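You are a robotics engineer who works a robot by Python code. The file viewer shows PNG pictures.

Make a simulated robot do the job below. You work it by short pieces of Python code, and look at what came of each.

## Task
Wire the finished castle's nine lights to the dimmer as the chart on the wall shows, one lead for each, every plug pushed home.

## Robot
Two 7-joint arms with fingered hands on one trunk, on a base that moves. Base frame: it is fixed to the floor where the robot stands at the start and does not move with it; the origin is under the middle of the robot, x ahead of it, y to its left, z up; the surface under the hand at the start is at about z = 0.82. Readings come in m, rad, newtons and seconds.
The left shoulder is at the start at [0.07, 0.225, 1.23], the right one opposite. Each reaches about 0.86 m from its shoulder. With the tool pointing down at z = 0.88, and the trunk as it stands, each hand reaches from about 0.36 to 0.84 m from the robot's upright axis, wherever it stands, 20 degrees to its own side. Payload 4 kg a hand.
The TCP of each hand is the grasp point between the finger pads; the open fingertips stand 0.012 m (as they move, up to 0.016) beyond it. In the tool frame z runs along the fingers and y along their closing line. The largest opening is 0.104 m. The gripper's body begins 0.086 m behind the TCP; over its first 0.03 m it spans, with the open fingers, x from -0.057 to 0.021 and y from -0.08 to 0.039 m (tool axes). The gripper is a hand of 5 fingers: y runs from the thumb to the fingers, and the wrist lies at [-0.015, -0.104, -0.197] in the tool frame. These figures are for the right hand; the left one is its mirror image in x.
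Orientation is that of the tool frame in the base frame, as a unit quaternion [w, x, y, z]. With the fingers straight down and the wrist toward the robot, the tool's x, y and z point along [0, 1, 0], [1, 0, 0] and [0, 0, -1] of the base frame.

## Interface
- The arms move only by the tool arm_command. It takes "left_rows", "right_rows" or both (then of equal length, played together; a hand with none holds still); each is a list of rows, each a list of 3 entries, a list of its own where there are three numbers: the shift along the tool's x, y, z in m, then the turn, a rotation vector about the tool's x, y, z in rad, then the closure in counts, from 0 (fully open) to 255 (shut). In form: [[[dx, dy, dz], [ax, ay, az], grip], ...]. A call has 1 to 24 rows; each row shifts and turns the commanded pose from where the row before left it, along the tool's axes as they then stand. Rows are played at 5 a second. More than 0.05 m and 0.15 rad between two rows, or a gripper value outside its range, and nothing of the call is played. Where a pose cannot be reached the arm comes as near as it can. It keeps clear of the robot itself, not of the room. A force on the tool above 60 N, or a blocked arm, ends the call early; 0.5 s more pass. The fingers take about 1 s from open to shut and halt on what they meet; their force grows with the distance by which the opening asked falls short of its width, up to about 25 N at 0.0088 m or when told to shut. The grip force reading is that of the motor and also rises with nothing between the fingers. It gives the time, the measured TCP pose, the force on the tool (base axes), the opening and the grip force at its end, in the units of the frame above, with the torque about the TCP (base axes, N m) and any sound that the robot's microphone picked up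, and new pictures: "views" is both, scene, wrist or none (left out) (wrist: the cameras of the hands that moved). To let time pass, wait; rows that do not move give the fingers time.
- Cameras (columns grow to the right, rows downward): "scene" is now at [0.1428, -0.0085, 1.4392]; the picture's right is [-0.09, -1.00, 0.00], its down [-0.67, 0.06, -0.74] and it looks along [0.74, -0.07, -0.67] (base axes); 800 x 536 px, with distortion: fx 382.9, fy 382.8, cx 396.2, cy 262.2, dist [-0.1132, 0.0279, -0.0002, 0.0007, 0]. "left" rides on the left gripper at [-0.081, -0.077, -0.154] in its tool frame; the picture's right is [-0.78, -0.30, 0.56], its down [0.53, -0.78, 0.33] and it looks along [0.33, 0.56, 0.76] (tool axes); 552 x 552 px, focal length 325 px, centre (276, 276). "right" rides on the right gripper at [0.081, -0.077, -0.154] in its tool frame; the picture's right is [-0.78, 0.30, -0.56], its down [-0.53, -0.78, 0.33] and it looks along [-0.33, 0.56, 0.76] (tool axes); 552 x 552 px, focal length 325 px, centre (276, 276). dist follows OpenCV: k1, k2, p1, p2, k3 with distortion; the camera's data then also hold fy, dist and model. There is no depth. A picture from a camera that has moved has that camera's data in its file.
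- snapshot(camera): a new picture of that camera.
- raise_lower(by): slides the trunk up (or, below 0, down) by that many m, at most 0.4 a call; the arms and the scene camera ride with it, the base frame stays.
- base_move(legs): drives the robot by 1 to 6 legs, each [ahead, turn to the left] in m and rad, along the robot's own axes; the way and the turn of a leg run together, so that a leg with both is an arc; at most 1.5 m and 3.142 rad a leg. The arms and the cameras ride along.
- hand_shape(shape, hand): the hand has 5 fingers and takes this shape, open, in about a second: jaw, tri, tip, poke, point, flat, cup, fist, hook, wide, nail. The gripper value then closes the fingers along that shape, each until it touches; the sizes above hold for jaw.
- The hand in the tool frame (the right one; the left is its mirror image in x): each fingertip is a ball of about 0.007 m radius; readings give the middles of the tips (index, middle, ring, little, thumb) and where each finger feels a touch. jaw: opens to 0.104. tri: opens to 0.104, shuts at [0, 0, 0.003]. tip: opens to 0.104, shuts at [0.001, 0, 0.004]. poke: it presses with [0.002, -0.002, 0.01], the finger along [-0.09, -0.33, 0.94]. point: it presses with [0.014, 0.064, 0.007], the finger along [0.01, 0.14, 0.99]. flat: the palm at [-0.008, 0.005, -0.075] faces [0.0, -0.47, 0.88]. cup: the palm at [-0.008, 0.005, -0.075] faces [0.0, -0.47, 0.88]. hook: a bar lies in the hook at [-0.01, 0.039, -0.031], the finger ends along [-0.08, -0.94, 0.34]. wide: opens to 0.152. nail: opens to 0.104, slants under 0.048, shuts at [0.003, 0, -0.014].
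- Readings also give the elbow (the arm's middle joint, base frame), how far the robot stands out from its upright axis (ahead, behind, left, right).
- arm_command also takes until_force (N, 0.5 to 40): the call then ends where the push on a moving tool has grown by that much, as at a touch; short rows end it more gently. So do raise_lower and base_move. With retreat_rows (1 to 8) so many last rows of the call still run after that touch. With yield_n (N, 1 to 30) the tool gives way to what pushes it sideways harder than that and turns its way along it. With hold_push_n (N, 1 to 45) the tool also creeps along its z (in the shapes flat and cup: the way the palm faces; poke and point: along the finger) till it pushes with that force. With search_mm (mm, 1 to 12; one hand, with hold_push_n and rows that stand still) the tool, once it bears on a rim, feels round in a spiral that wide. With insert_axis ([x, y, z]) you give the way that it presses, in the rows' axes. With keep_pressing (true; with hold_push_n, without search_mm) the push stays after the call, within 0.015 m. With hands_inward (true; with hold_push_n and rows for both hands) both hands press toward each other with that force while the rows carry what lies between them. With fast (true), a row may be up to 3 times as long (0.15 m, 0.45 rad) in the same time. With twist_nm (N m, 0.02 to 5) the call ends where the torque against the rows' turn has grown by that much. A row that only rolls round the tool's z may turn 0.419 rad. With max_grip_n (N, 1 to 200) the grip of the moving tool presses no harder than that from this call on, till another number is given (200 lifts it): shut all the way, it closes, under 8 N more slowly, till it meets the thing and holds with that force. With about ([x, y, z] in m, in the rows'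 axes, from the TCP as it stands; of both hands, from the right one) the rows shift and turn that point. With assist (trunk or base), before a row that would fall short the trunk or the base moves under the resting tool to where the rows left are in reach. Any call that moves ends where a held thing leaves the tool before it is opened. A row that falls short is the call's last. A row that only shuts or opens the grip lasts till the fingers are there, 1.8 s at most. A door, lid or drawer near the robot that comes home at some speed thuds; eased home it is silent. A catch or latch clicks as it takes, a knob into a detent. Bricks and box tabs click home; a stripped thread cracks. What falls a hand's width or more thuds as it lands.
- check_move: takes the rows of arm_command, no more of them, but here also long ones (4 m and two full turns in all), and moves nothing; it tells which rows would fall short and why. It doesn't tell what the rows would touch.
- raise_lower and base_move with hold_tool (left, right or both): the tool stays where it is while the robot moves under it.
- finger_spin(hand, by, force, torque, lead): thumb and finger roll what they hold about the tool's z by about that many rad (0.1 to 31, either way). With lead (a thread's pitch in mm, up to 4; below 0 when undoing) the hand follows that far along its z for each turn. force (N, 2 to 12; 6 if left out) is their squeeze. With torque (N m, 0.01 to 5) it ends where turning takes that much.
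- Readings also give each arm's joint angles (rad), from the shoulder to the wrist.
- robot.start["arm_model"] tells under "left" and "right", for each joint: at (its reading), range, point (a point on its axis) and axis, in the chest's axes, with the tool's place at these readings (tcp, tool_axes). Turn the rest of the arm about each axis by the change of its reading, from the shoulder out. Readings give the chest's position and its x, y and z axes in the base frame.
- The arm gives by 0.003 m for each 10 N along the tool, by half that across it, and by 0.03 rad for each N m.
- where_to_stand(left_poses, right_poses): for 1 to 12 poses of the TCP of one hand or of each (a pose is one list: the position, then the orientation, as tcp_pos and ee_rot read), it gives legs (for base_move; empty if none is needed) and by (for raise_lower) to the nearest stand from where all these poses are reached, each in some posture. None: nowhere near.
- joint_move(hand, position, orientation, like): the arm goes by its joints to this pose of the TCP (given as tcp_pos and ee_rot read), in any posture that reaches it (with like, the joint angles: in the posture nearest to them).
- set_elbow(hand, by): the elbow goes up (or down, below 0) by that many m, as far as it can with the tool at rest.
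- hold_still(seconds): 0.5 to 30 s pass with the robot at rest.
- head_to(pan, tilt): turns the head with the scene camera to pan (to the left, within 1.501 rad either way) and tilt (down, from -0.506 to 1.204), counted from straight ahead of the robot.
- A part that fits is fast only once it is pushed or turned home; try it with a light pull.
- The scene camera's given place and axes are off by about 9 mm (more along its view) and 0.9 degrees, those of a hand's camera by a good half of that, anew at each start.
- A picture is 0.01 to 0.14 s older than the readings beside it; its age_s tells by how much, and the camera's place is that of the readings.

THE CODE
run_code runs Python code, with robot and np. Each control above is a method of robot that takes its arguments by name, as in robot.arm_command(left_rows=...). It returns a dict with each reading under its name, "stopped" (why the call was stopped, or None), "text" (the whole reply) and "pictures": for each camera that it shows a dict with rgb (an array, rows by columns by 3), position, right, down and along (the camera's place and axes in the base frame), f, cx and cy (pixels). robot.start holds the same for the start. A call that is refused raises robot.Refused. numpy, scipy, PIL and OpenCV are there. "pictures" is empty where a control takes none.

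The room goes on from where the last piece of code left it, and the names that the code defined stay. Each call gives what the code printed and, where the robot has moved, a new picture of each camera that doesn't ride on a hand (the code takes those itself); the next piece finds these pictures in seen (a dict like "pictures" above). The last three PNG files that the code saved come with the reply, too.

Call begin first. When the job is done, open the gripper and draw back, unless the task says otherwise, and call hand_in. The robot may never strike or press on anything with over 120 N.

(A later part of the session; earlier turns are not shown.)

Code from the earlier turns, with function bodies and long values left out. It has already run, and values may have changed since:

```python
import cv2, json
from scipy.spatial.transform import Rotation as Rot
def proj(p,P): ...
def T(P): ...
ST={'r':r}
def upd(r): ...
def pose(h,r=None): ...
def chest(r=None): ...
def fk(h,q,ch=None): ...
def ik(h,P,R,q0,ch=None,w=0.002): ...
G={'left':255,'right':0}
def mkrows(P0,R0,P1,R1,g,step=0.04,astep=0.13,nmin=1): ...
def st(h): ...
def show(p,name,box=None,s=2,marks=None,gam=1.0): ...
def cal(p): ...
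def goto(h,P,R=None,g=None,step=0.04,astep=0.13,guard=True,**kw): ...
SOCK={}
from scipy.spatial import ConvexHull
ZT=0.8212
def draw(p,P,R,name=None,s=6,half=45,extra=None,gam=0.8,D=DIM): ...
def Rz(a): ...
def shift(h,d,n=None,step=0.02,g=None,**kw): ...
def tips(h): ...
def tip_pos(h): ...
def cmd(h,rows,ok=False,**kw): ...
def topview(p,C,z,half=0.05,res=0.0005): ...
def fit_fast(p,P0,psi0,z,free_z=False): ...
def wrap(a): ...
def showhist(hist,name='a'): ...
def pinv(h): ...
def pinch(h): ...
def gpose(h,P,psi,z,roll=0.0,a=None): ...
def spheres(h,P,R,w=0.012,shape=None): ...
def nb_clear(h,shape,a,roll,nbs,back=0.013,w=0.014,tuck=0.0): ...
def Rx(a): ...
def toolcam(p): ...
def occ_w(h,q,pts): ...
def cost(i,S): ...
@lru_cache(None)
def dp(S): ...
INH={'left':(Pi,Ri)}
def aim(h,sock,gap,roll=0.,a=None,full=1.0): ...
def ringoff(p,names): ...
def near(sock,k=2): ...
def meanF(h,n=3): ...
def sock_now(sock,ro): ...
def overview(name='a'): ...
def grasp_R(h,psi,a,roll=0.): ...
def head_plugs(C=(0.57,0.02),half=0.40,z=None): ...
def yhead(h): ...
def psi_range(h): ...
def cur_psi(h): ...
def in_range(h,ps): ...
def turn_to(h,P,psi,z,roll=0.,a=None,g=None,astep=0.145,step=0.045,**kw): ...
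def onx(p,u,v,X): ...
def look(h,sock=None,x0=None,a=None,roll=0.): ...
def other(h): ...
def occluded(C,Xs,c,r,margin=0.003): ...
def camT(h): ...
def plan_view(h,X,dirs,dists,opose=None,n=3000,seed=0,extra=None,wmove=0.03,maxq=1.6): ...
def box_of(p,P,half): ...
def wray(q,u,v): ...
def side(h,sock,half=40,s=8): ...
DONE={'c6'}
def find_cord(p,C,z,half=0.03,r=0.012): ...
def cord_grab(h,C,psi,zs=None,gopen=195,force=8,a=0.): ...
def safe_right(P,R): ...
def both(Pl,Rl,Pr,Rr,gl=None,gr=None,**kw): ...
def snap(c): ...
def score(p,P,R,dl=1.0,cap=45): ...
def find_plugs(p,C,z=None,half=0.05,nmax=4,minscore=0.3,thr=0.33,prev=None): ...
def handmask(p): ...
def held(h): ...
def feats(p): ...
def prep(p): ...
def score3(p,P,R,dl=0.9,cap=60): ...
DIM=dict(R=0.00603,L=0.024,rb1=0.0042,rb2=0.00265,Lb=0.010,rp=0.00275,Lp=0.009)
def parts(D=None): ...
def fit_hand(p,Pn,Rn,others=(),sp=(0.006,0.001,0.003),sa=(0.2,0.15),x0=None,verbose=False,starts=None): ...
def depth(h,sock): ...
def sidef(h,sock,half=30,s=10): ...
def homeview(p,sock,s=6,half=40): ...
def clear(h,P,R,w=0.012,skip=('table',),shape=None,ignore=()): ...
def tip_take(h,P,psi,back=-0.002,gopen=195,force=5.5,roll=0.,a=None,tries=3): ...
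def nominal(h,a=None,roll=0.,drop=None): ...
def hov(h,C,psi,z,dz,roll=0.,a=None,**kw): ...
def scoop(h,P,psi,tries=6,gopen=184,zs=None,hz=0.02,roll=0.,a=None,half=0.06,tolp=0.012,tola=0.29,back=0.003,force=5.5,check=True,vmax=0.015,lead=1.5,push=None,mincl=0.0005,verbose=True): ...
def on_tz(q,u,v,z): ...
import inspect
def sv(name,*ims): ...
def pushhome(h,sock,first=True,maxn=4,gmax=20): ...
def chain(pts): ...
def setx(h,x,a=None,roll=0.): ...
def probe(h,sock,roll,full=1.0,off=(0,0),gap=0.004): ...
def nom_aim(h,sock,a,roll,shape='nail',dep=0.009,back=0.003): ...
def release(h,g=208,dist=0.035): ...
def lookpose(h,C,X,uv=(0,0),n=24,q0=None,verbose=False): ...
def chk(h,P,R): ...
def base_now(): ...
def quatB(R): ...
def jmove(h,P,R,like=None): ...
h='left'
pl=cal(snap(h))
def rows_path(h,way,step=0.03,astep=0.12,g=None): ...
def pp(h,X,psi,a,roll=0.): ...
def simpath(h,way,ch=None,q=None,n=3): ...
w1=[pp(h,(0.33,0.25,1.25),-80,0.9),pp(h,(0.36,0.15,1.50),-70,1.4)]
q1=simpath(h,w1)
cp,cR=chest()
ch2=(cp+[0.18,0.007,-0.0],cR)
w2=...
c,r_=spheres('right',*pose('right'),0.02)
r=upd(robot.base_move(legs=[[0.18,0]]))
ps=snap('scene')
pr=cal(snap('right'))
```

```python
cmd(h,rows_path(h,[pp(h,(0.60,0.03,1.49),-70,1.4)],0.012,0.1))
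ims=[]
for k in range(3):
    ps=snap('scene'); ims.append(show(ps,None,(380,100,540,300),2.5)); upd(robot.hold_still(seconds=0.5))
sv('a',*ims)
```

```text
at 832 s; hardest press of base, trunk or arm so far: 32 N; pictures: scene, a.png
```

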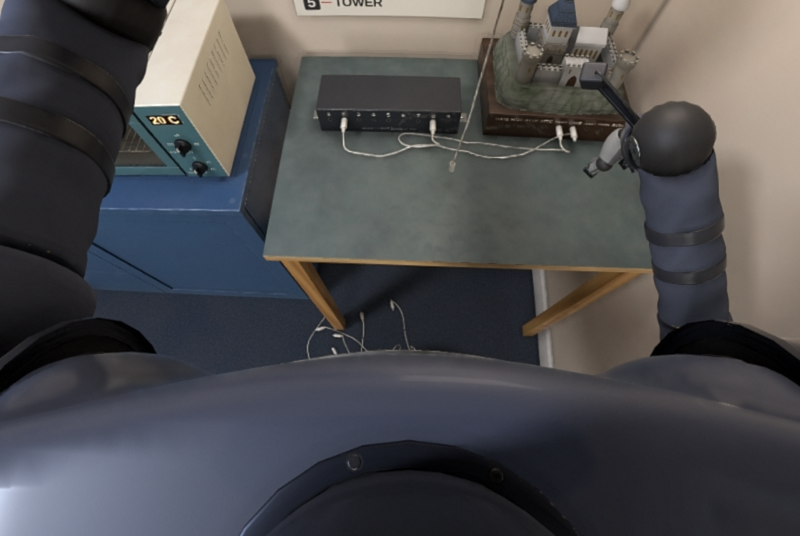

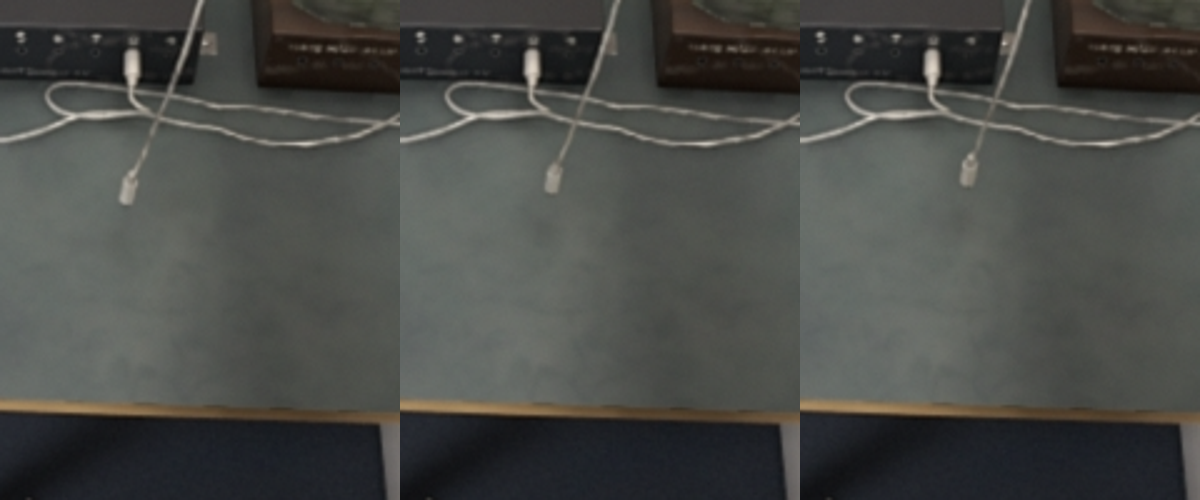

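```python
w2=[pp(h,(0.61,0.03,1.45),-70,1.4),pp(h,(0.51,0.04,1.37),-70,1.25),pp(h,(0.50,0.14,1.22),-60,1.0),pp(h,(0.51,0.27,1.04),-35,0.7),pp(h,(0.56,0.25,0.92),-10,0.45,0.3)]
cmd(h,rows_path(h,w2,0.022,0.1)); tips(h); st(h)
r=upd(robot.raise_lower(by=-0.08,hold_tool='left')); print(r['stopped']); st(h); st('right')
p,im,ro=look(h,'d4',x0=INH[h+'x']); sv('a',im,show(p,None,s=1))
```

```text
left w 0.0032 gf 5.4 idx [-0.0039  0.0075 -0.0128] th [-0.0028 -0.0129 -0.0154] touch [[-0.0041, 0.0038, -0.0119], None, None, None, [-0.0028, -0.0066, -0.0141]] F [0.3801 0.1598 0.3   ]
left P [0.5625 0.2454 0.9075] F [0.3801 0.1598 0.3   ] w 0.0032 gf 5.4 elb [0.3212 0.4911 1.0962] q [0.771, 0.412, -1.267, 1.752, 0.337, -1.737, 2.721] t 843.6
None
left P [0.5616 0.2454 0.9076] F [-1.4977 -0.1298 -0.2   ] w 0.0032 gf 5.5 elb [0.3423 0.4958 1.0438] q [0.873, 0.421, -1.192, 1.888, 0.449, -1.918, 2.693] t 845.5
right P [ 0.5021 -0.1417  0.9347] F [-1.0793 -0.8747  0.2   ] w 0.0196 gf 0.0 elb [ 0.1653 -0.2294  0.9449] q [0.066, 0.485, -0.101, 2.327, 0.04, -1.82, 1.11] t 845.5
in hand [ 6.6  1.1  3.1 -2.1 -0.   1.5] score 0.65 Pi [-0.0084 -0.0012 -0.0108]
rings {'d3': (array([0.75, 0.75]), 46.8), 'd4': (array([1. , 0.5]), 49.7), 'd5': (array([1.  , 0.25]), 43.5), 'd6': (array([1.25, 0.25]), 45.1)}
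at 846 s; hardest press of base, trunk or arm so far: 32 N; pictures: scene, a.png
```

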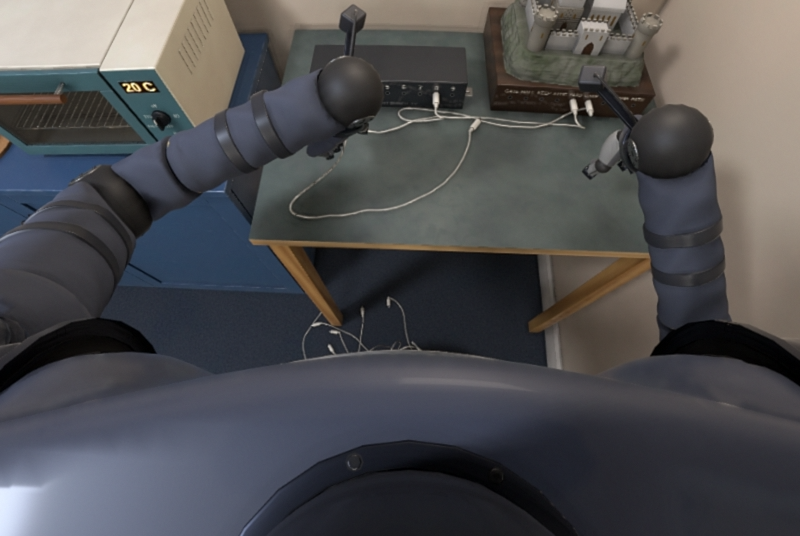

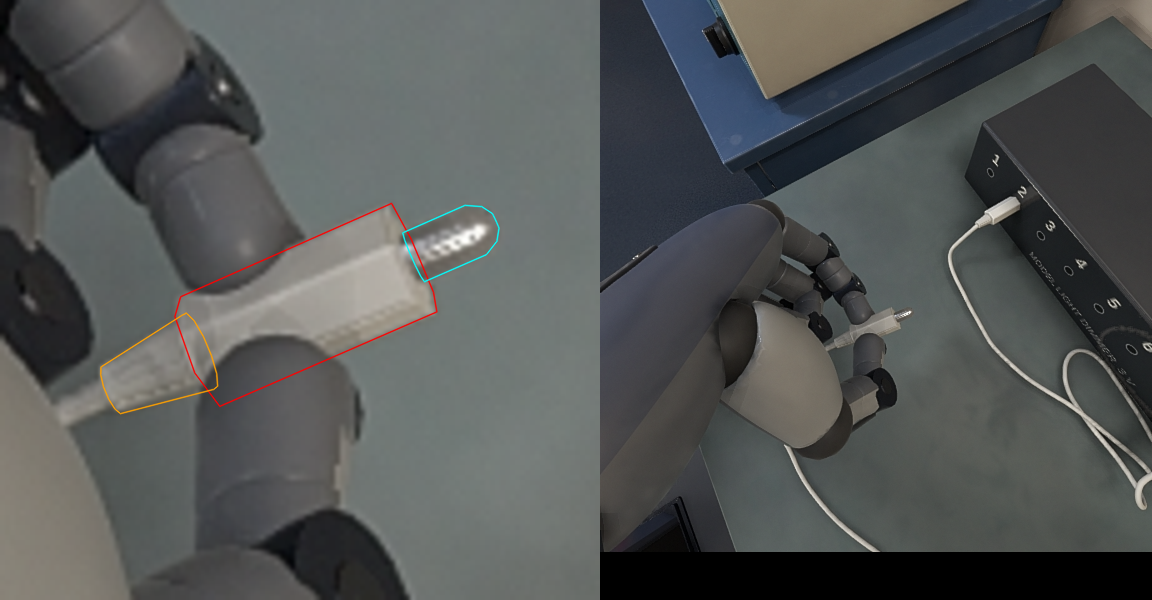

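```python
for roll in (0,0.2,0.35): print(roll,clear(h,*aim(h,'d4',-0.009,roll=roll),0.006),ik(h,*aim(h,'d4',-0.009,roll=roll),np.array(ST['r']['left_joint angles'])))
goto(h,*aim(h,'d4',0.025,roll=0.2),step=0.02,guard=False); st(h)
v=plan_view('right',tip_pos('left')+[-0.005,0,0],((60,125),(0,35)),(0.17,0.36),n=2500,maxq=2.5,extra=tip_pos('left')-[0.015,0,0]); print(v)
```

```text
0 (0.0086, 'dimmer', 3) (array([ 1.0691, -0.085 , -1.3067,  0.8132,  0.3772, -1.7577,  2.4915]), np.float64(7.626798639092508e-05))
0.2 (0.0039, 'd2', 19) (array([ 1.0364,  0.0293, -1.2127,  0.9787,  0.4575, -1.6992,  2.5091]), np.float64(5.1272896146584334e-05))
0.35 (-0.0022, 'd2', 19) (array([ 1.0038,  0.1015, -1.1411,  1.0696,  0.5217, -1.6369,  2.5083]), np.float64(4.122798827335826e-05))
left P [0.65   0.2217 0.8473] F [-0.1519 -0.327   0.4   ] w 0.0032 gf 5.6 elb [0.3812 0.397  1.0546] q [0.969, 0.101, -1.199, 1.189, 0.435, -1.792, 2.566] t 850.9
view [0.5495 0.0976 0.9597] 0.333 [84. 31.] [ 0.09 -0.44] 7
(array([0.5495, 0.0976, 0.9597]), array([[ 0.6339,  0.5652, -0.5279],
       [ 0.1928,  0.5456,  0.8156],
       [ 0.749 , -0.6188,  0.2369]]))
at 851 s; hardest press of base, trunk or arm so far: 32 N; pictures: scene
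```

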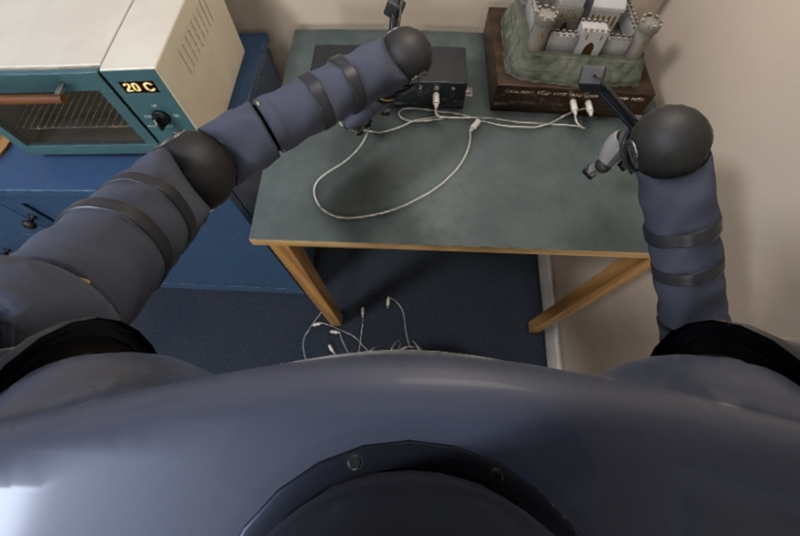

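```python
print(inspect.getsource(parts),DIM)
p=cal(snap(h)); q=toolcam(p); Pn,Rn=nominal(h); ims=[]
def wire(q,P,R,s=12,half=22,c=0.008):
    u,v=proj(q,P+R[:,0]*c)[0]; box=(int(u-half),int(v-half),int(u-half)+2*half,int(v-half)+2*half); im=show(q,None,box,s)
    b=parts(DIM)[0]; fr=b[b[:,0]>0]; fr=fr[np.argsort(np.arctan2(fr[:,2],fr[:,1]))]
    uv=proj(q,fr@R.T+P); cv2.polylines(im,[np.round(((uv+.5-box[:2])*s-.5)*8).astype(np.int32)],True,(255,0,0),1,cv2.LINE_AA,3)
    uv=proj(q,parts(DIM)[2]@R.T+P); uv=uv[ConvexHull(uv).vertices]; cv2.polylines(im,[np.round(((uv+.5-box[:2])*s-.5)*8).astype(np.int32)],True,(0,255,255),1,cv2.LINE_AA,3)
    return im
Pi,Ri,x,s=fit_hand(p,Pn,Rn,x0=INH[h+'x'],sa=(0.5,0.15),verbose=True,starts=[np.array([6.5,1,3,pt,0,ro]) for pt in (-1,-4.5) for ro in (1.5,-2)])
sv('a',wire(q,*INH[h]),wire(q,Pi,Ri))
```

```text
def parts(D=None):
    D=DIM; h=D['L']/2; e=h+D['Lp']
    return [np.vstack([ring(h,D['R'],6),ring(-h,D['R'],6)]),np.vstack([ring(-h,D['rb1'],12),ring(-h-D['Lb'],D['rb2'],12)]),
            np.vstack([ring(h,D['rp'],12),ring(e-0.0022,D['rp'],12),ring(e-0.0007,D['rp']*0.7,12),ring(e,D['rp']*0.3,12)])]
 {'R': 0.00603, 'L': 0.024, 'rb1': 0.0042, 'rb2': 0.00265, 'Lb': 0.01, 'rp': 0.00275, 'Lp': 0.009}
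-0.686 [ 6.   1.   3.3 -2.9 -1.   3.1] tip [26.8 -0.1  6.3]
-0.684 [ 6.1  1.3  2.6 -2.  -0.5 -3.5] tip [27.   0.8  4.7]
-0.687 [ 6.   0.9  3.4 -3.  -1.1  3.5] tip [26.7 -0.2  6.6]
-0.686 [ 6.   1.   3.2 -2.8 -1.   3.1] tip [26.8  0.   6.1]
at 854 s; hardest press of base, trunk or arm so far: 32 N; pictures: a.png
```

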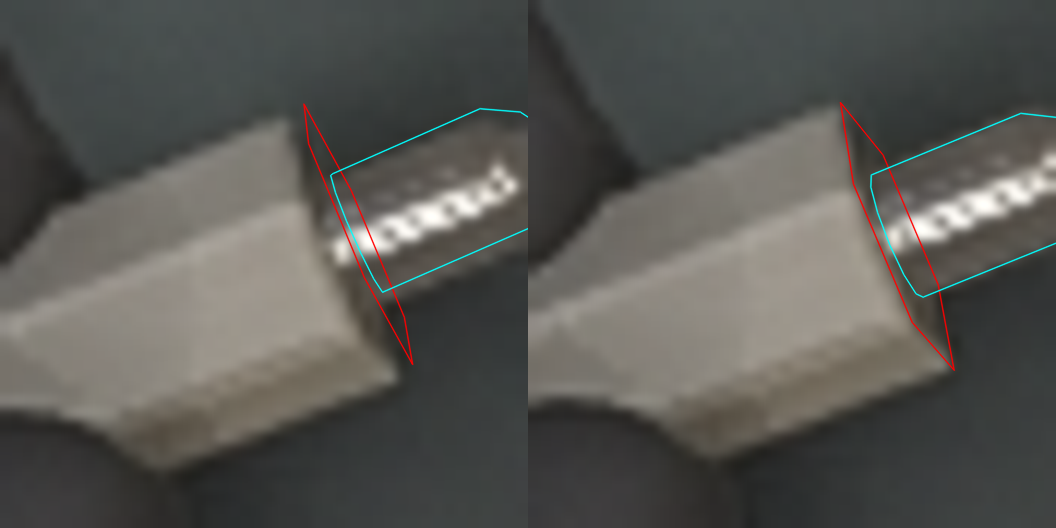

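```python
INH[h]=(Pi,Ri); INH[h+'x']=x
print(clear(h,*aim(h,'d4',-0.009,roll=0.15),0.006),ik(h,*aim(h,'d4',-0.009,roll=0.15),np.array(ST['r']['left_joint angles'])))
def probe(h,sock,roll,full=1.0,off=(0,0),gap=0.005,F=2.5):
    goto(h,*aim(h,SOCK[sock]+np.r_[0,off]*1e-3,gap,roll=roll,full=full),step=0.008,guard=(h=='right')); print('aimed',depth(h,sock).round(1))
    r=shift(h,[gap+0.006,0,0],n=12,until_force=F,ok=True); d=depth(h,sock); print('probe',bool(r['stopped']),d.round(1),T(r[h+'_wrist_force']).round(1),round(r[h+'_grip_width'],4))
    p=cal(snap(h)); q=toolcam(p); sv('a',draw(q,*INH[h],s=6,half=45),homeview(p,sock,half=45)); return d
d=probe(h,'d4',0.15,off=(0.8,0.3))
```

```text
(0.0057, 'dimmer', 3) (array([ 1.0623, -0.0493, -1.1988,  0.8353,  0.4476, -1.7358,  2.4746]), np.float64(2.470515669950115e-05))
aimed [-4.5  0.8  1. ]
probe True [3.3 1.  0.4] [-1.1  0.4  0.4] 0.0028
at 862 s; hardest press of base, trunk or arm so far: 32 N; pictures: scene, a.png
```

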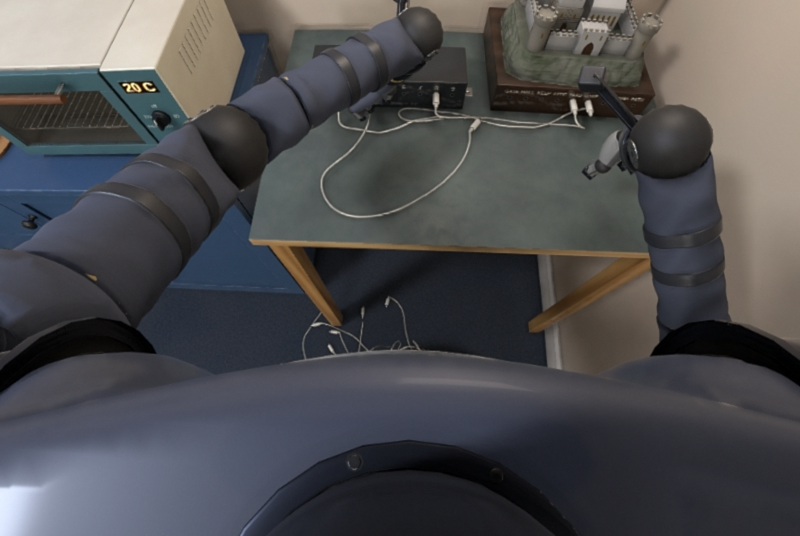

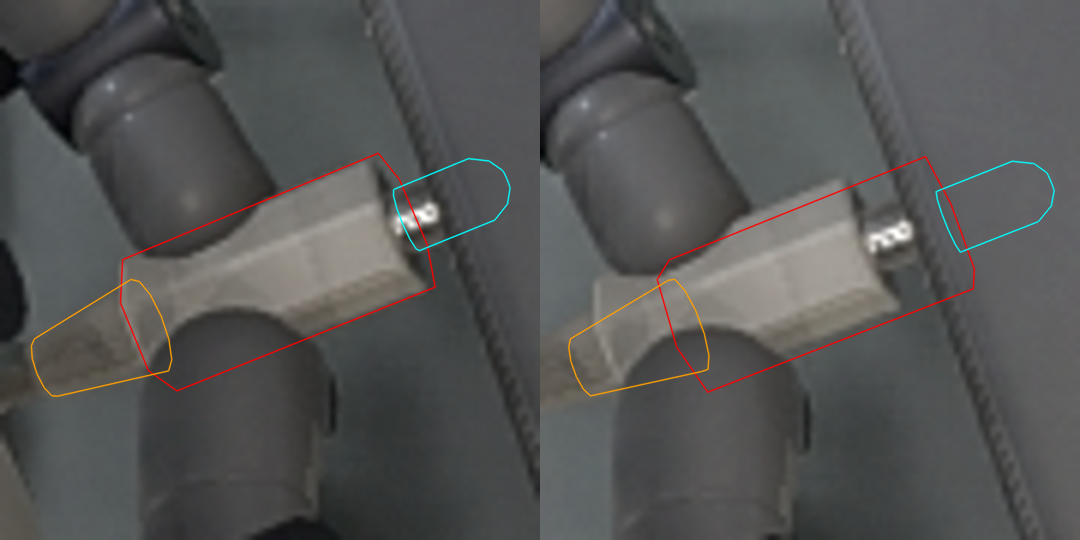

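```python
old=INH[h]
shift(h,[-0.014,0,0],n=5); tips(h)
p=cal(snap(h)); q=toolcam(p); Pn,Rn=nominal(h)
Pi,Ri,x,s=fit_hand(p,Pn,Rn,sa=(0.6,0.15),verbose=True,starts=[np.array([6,1,3,pt,-1,3.2]) for pt in (-2,-6)])
sv('a',wire(q,*old),wire(q,Pi,Ri),draw(q,Pi,Ri,s=5,half=45))
```

```text
left w 0.0028 gf 6.1 idx [-0.0039  0.0075 -0.0128] th [-0.0027 -0.0124 -0.0157] touch [[-0.0029, 0.0042, -0.0112], None, None, None, [-0.0023, -0.0062, -0.0137]] F [0.  0.  0.7]
-0.65 [ 5.6  0.8  2.3 -2.9 -1.2  3.6] tip [26.3 -0.5  5.3]
-0.65 [ 5.6  0.4  3.1 -3.7 -1.7  4.1] tip [26.2 -1.3  7. ]
at 866 s; hardest press of base, trunk or arm so far: 32 N; pictures: scene, a.png
```

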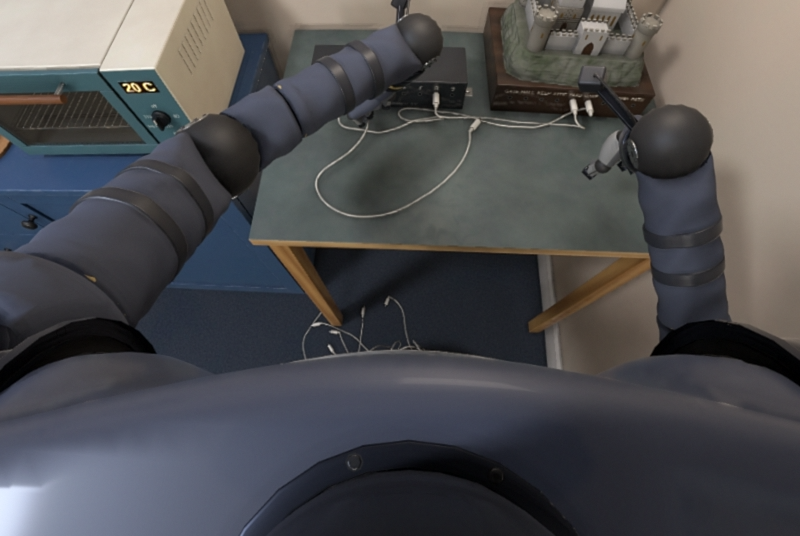

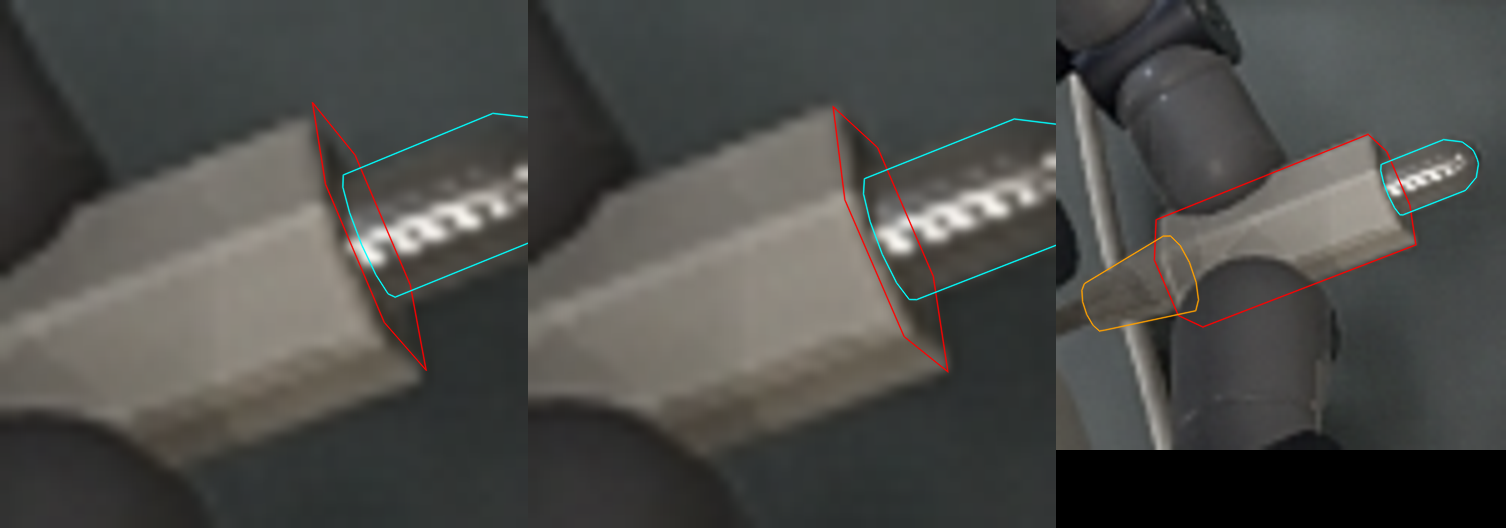

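```python
d=probe(h,'d4',0.15,off=(0.8,0.3))
if d[0]>1.5:
    ok=pushhome(h,'d4',maxn=4); print(ok)
    p=cal(snap(h)); q=toolcam(p); im=draw(q,*INH[h],s=6,half=45); sv('a',im,homeview(p,'d4',half=45))
```

```text
aimed [-6.2  0.6  1.8]
probe True [ 2.6 -0.2  0.1] [-1.3  0.5  0. ] 0.0029
0 False None [-8.4  1.  -2.4] [7.9 1.1 0.3] 0.0026
1 False snap [-7.5  2.4 -1.5] [12.7  0.5 -0.1] 0.0026
True
at 877 s; hardest press of base, trunk or arm so far: 32 N; pictures: scene, a.png
```

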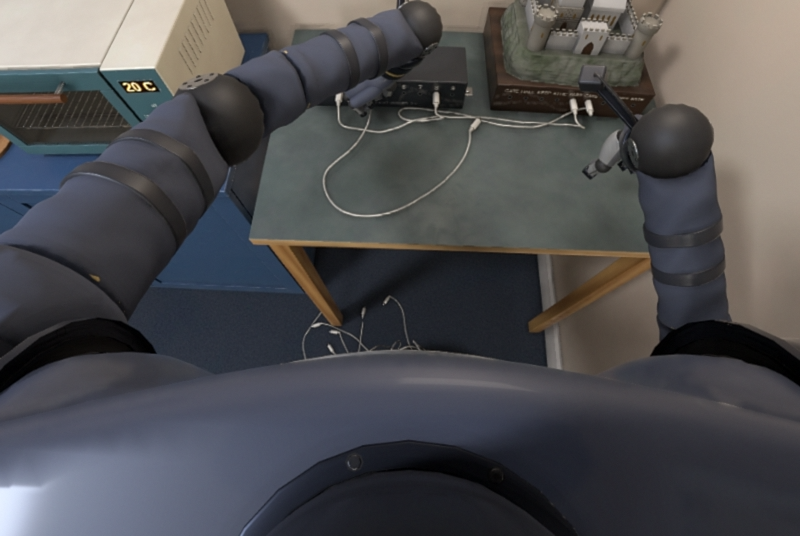

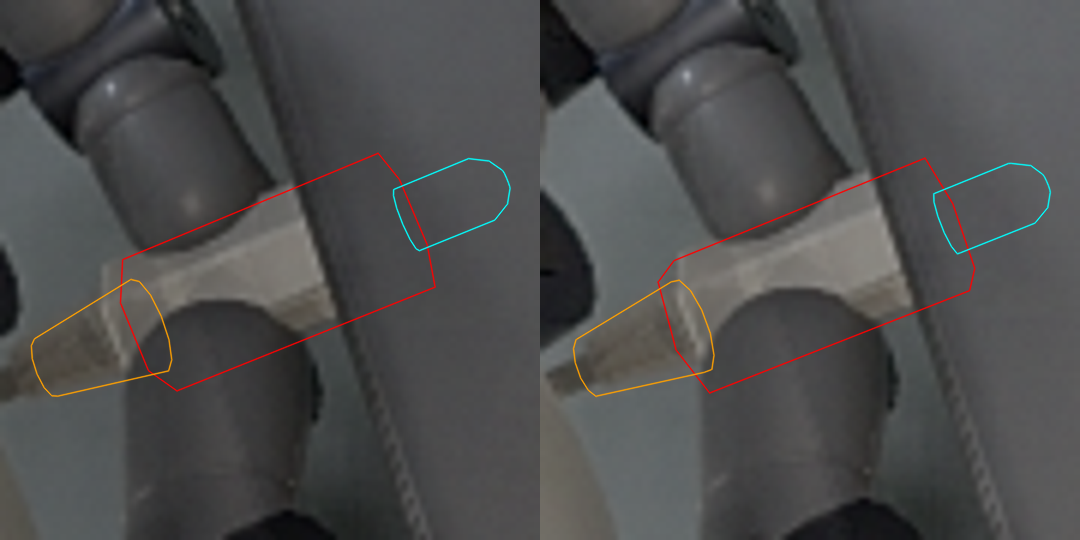

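```python
release(h); DONE.add('d4')
p=cal(snap(h)); im=homeview(p,'d4')
def park_left():
    b=base_now(); cmd('left',rows_path('left',[pp('left',(0.58,0.30,0.96),-20,0.4),pp('left',(b[0]+0.38,0.47,0.95),-95,0.35)],0.045,0.145,g=184))
park_left(); st('left')
h='right'; f,ps=head_plugs(); print([(x[0].round(3),np.degrees(x[1]).round(),x[2]) for x in f])
hov(h,(0.63,0.0,0),np.radians(-10),ZT+0.008,0.06,g=184); st(h)
p=cal(snap(h)); f=find_plugs(p,(0.65,0.02),half=0.06,nmax=2); print([(x[0],np.degrees(x[1]),x[2]) for x in f])
sv('a',im,show(p,None,s=1.3))
```

```text
left w 0.0193 gf 0.1 idx [-0.0028  0.0172 -0.0136] th [-0.0022 -0.0166 -0.0149] touch None F [0.1367 0.4258 0.5   ]
left P [0.4255 0.4705 0.9337] F [ 0.3879 -0.5473  0.2   ] w 0.0276 gf 0.1 elb [0.079  0.6974 1.2338] q [1.232, 1.674, -1.702, 2.227, 1.232, -0.459, 0.641] t 887.1
[(array([0.665, 0.013, 0.826]), np.float64(147.0), np.float64(380.25)), (array([0.672, 0.108, 0.826]), np.float64(100.0), np.float64(279.0)), (array([ 0.637, -0.256,  0.826]), np.float64(149.0), np.float64(787.5))]
right P [0.6371 0.014  0.8743] F [-0.0079  0.7071  0.4   ] w 0.0289 gf 0.1 elb [ 0.3105 -0.0294  0.97  ] q [0.576, -0.099, -0.504, 1.346, -0.592, -1.991, 2.162] t 889.6
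[(array([0.6606, 0.0208, 0.8264]), np.float64(-33.29853018174504), np.float64(0.6999769909678867))]
at 890 s; hardest press of base, trunk or arm so far: 32 N; pictures: scene, a.png
```

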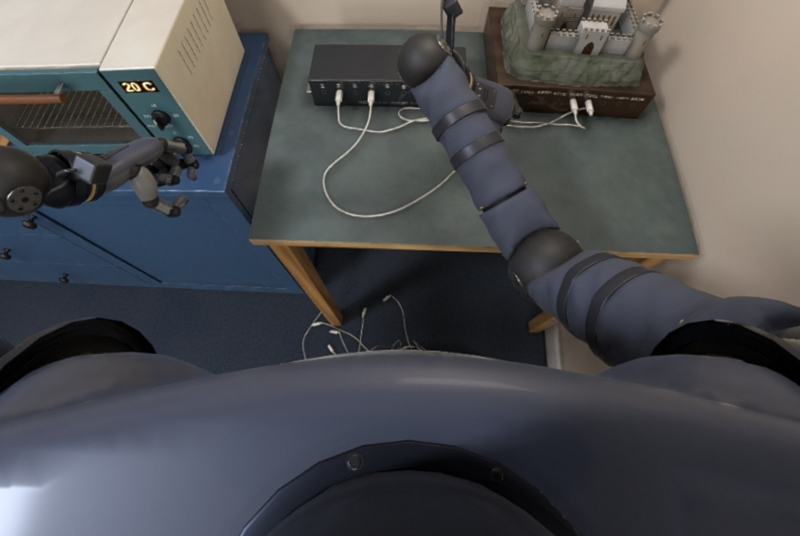

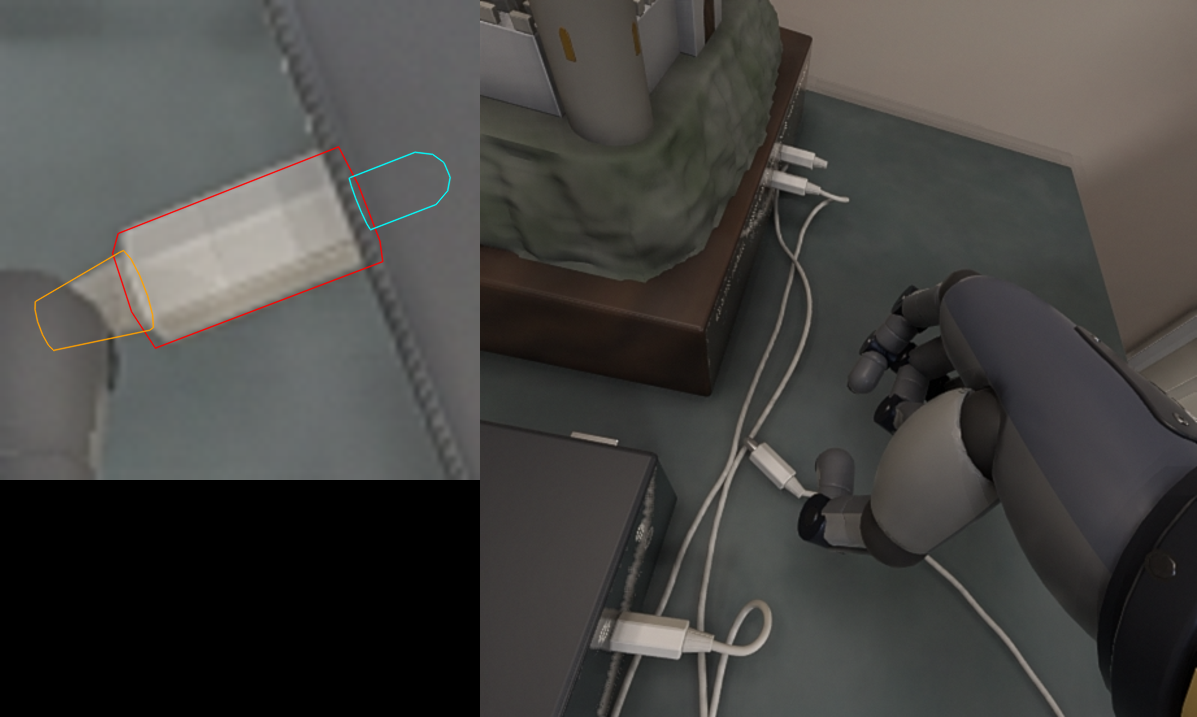

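```python
P,psi=f[0][:2]
ok,hist=scoop(h,P,in_range(h,psi),back=0.004,doff=0.33,gopen=190); print(ok); st(h)
if ok:
    shift(h,[-0.015,0,0.012],n=4); shift(h,[-0.03,-0.02,0.02],n=3); tips(h)
    p,im,ro=look(h); sv('a',im,show(p,None,s=1))
```

```text
0 889.6 [0.6603 0.0203 0.8264] -33.0 0.68 d 0.0316 ang 0.07 speed 0.0 (0.0074, 'd8', 6)
1 894.9 [0.6599 0.0207 0.8264] -35.0 0.59 d 0.0029 ang 0.03 speed 0.0001 (0.0063, 'd8', 6)
right w 0.0047 gf 5.6 idx [ 0.0032  0.0081 -0.013 ] th [ 0.0025 -0.0125 -0.015 ] touch [[0.0033, 0.0034, -0.0107], None, None, None, [0.0017, -0.0081, -0.0123]] F [-0.5778 -0.1903  4.3   ]
pinch [0.6599 0.0222 0.8289] 896.5 898.6
True
right P [0.6628 0.0208 0.8147] F [-0.5778 -0.1903  4.3   ] w 0.0047 gf 5.6 elb [ 0.3515 -0.035   1.0007] q [0.726, -0.068, -0.71, 0.97, -0.302, -1.883, 2.508] t 898.6
right w 0.0039 gf 5.3 idx [ 0.0032  0.0081 -0.013 ] th [ 0.0023 -0.0129 -0.0156] touch [[0.0025, 0.0026, -0.0101], None, None, None, [0.0015, -0.0077, -0.0121]] F [-0.2129  0.0684  0.    ]
in hand [ 3.5  0.7  0.5  1.   0.1 -0.8] score 0.72 Pi [ 0.0046 -0.0028 -0.0097]
at 901 s; hardest press of base, trunk or arm so far: 32 N; pictures: scene, a.png
```

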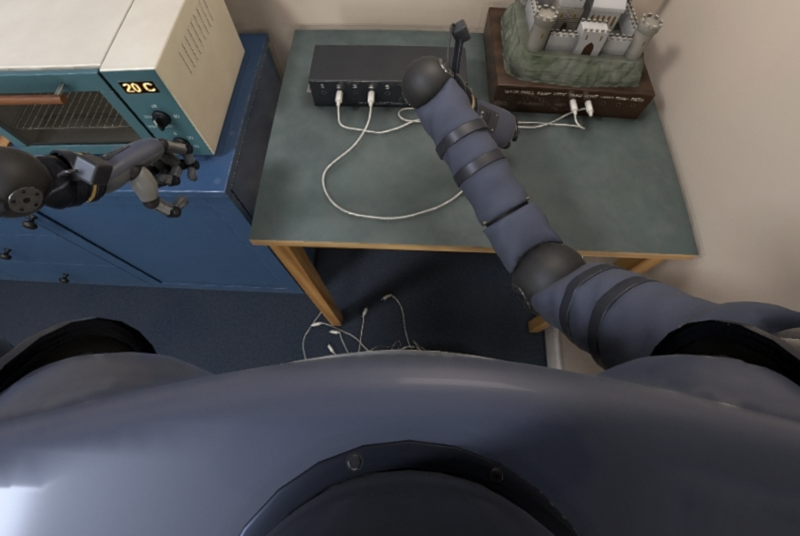

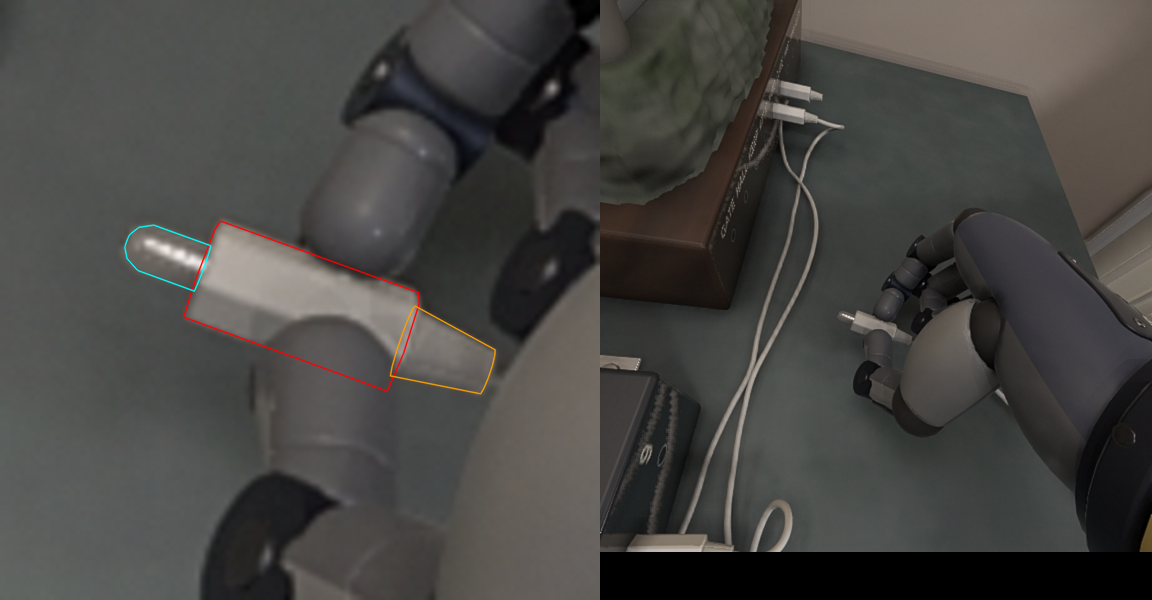

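```python
x1=INH[h+'x'].copy()
for roll in (-0.5,-0.6,-0.7): print(roll,clear(h,*aim(h,'c4',-0.009,roll=roll),0.006),clear(h,*aim(h,'c4',-0.009,roll=roll),0.006,skip=('table','base','c5')))
goto(h,*aim(h,'c4',0.06,roll=-0.6),step=0.02); tips(h); st(h)
p,im,ro=look(h,'c4',x0=INH['rightx']); 
imr=show(p,None,(40,240,220,380),4,marks=proj(p,np.array([SOCK[k] for k in ('c2','c3','c4','c5')])),gam=0.6); sv('a',im,imr)
print(ringoff(p,['c2','c3','c4']),depth(h,'c4'))
```

```text
-0.5 (0.0053, 'c5', 14) (0.027, 'rock', 15)
-0.6 (0.0077, 'base', 3) (0.0269, 'rock', 14)
-0.7 (0.0077, 'base', 3) (0.0269, 'rock', 14)
right w 0.0039 gf 5.6 idx [ 0.0032  0.0081 -0.013 ] th [ 0.0023 -0.0129 -0.0156] touch [[0.0026, 0.0033, -0.0105], None, None, None, [0.0023, -0.0087, -0.0113]] F [-0.829   0.7828  0.    ]
right P [ 0.623  -0.1445  0.8545] F [-0.829   0.7828  0.    ] w 0.0039 gf 5.6 elb [ 0.272  -0.1426  0.9498] q [0.421, 0.25, -0.702, 1.401, -0.862, -1.841, 2.005] t 906.4
in hand [ 3.7  0.5  0.5  1.  -0.1 -0.6] score 0.66 Pi [ 0.0047 -0.0026 -0.0096]
{} [-60.1127  -0.1471   0.6817]
at 906 s; hardest press of base, trunk or arm so far: 32 N; pictures: scene, a.png
```

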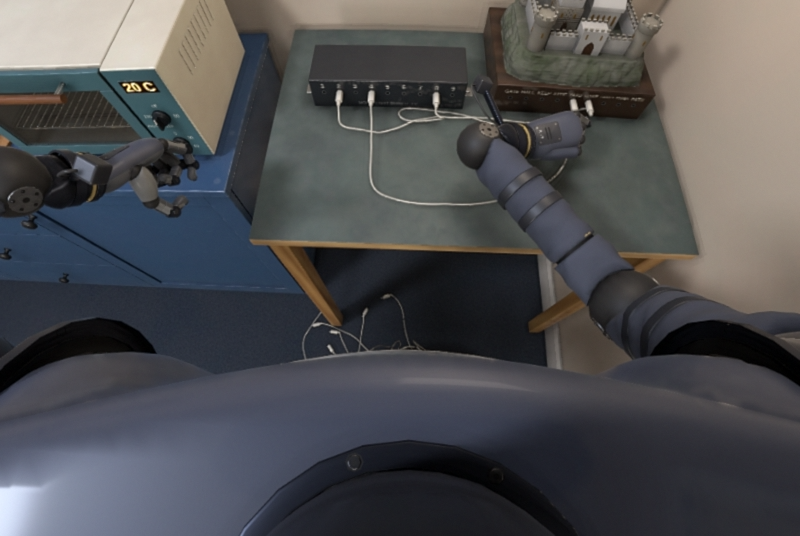

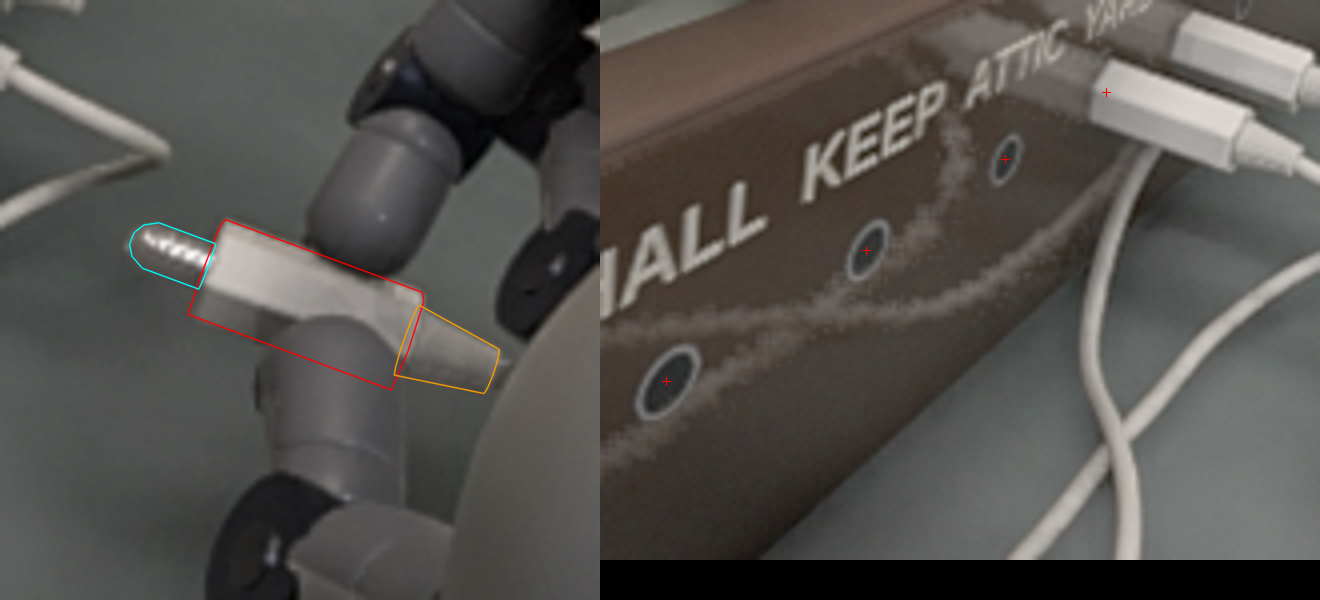

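```python
d=probe(h,'c4',-0.58)
if d[0]>1.2:
    ok=pushhome(h,'c4',maxn=4); print(ok)
    p=cal(snap(h)); q=toolcam(p); im=draw(q,*INH[h],s=6,half=45); sv('b',im,homeview(p,'c4',half=45))
```

```text
aimed [-3.7  0.5  1. ]
probe True [2.2 0.6 0. ] [ 0.2  0.6 -0.8] 0.0041
0 True None [-1.9 -1.1  0.7] [5.4 0.1 0.3] 0.0023
1 True None [-3.6  0.3 -0.4] [ 7.2  1.9 -0.3] 0.0023
2 False None [-6.2 -0.6 -0.2] [7.1 1.1 0.9] 0.0023
3 False snap [-11.7  -1.3   1.1] [11.1  0.8  0.4] 0.0022
True
at 922 s; hardest press of base, trunk or arm so far: 32 N; pictures: scene, a.png, b.png
```

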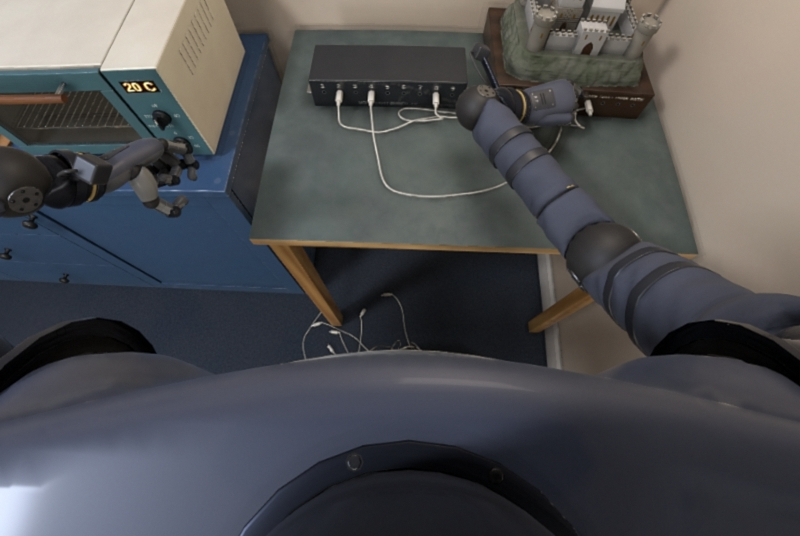

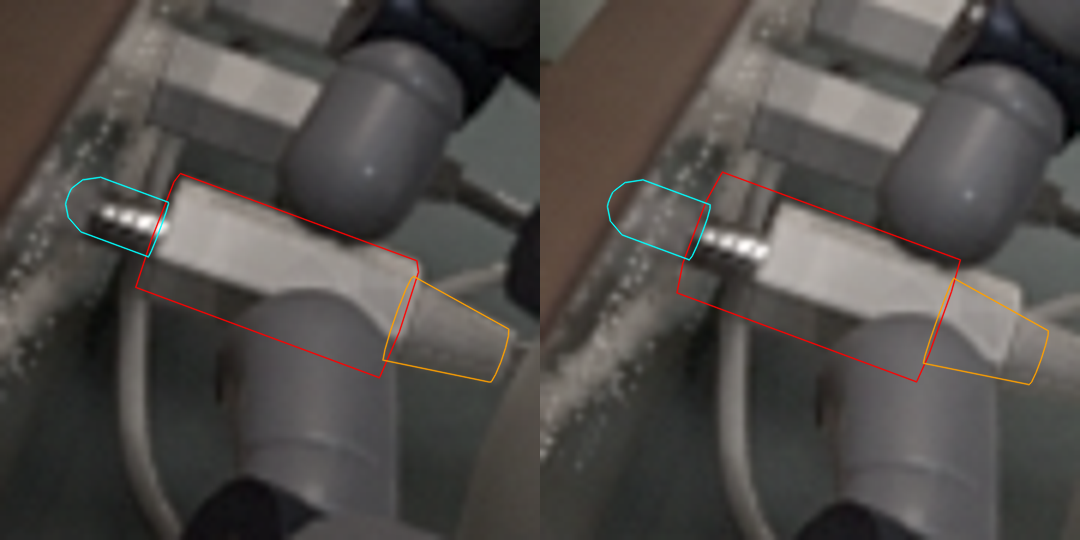

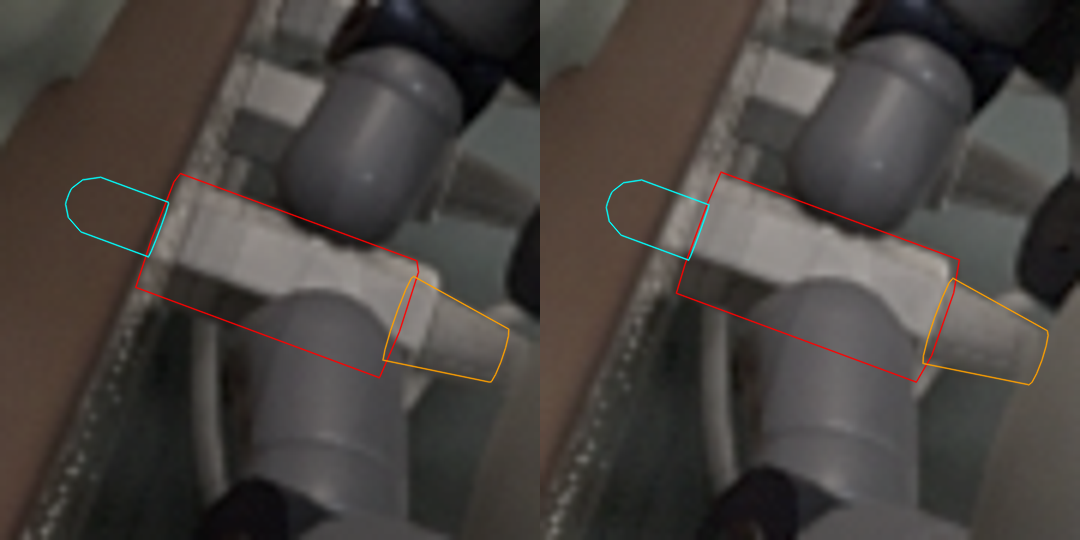

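```python
release(h); DONE.add('c4')
p=cal(snap(h)); im=homeview(p,'c4'); sv('b',im)
QPARK=[0.07,0.49,-0.10,2.33,0.04,-1.83,1.11]
def park_right():
    b=base_now(); P0,R0=pose('right')
    shift('right',[-0.04,0,0.035],n=2)
    goto('right',*gpose('right',(b[0]+0.50,-0.15),0.5,0.95,0,0.3),g=184,step=0.045,astep=0.145)
    Pg,Rg=gpose('right',(b[0]+0.454,b[1]-0.287),0.8,0.95,0,0.2); jmove('right',Pg,Rg,QPARK); st('right')
def go_down(X=-0.134,zt=0.585):
    b=base_now(); r=upd(robot.base_move(legs=[[float(X-b[0]),0]])); print(r['stopped'],base_now())
    for hh in ('left','right'):
        c,r_=spheres(hh,*pose(hh),0.03); assert (c[:,0]+r_).max()<0.395,(hh,(c[:,0]+r_).max())
    dz=zt-chest()[0][2]; assert pinch('left')[2]+dz>0.12 and pinch('right')[2]+dz>0.12
    for k in range(2):
        r=upd(robot.raise_lower(by=float(dz/2))); assert not r['stopped'],r['stopped']
    st('left'); st('right')
def floorview(C=(0.33,0.2),half=0.36):
    ps=snap('scene'); im,XX,YY=topview(ps,C,0.005,half,0.0008); im=(255*(im/255.)**0.7).astype(np.uint8).copy()
    for x in np.arange(0,0.8,0.1):
        for y in np.arange(-0.3,0.8,0.1):
            i=np.unravel_index(np.argmin((XX-x)**2+(YY-y)**2),XX.shape)
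            if abs(XX[i]-x)<0.002 and abs(YY[i]-y)<0.002: cv2.putText(im,'+%.1f,%.1f'%(x,y),(int(i[1])-4,int(i[0])+4),cv2.FONT_HERSHEY_PLAIN,0.8,(255,200,0),1)
    return im
park_right(); go_down()
pl=cal(snap('left')); sv('a',floorview())
```

```text
right w 0.0194 gf 0.2 idx [ 0.0024  0.0171 -0.0142] th [ 0.0033 -0.0184 -0.0155] touch None F [-0.3801 -0.1598  0.    ]
right P [ 0.498  -0.1455  0.9364] F [ 0.1219 -0.7907  0.1   ] w 0.0287 gf 0.1 elb [ 0.1629 -0.2205  0.945 ] q [0.047, 0.452, -0.063, 2.339, 0.031, -1.82, 1.07] t 933.3
None [-0.1265  0.1381  0.038 ]
left P [0.251  0.4644 0.2829] F [0.2203 0.5399 0.1   ] w 0.0276 gf 0.0 elb [-0.0956  0.6917  0.5863] q [1.22, 1.665, -1.71, 2.22, 1.206, -0.443, 0.66] t 944.7
right P [ 0.3248 -0.1511  0.2839] F [-0.7449 -0.4184  0.2   ] w 0.0287 gf 0.0 elb [-0.0124 -0.2273  0.2913] q [0.042, 0.452, -0.065, 2.337, 0.028, -1.813, 1.072] t 944.7
at 945 s; hardest press of base, trunk or arm so far: 32 N; pictures: scene, b.png, a.png
```

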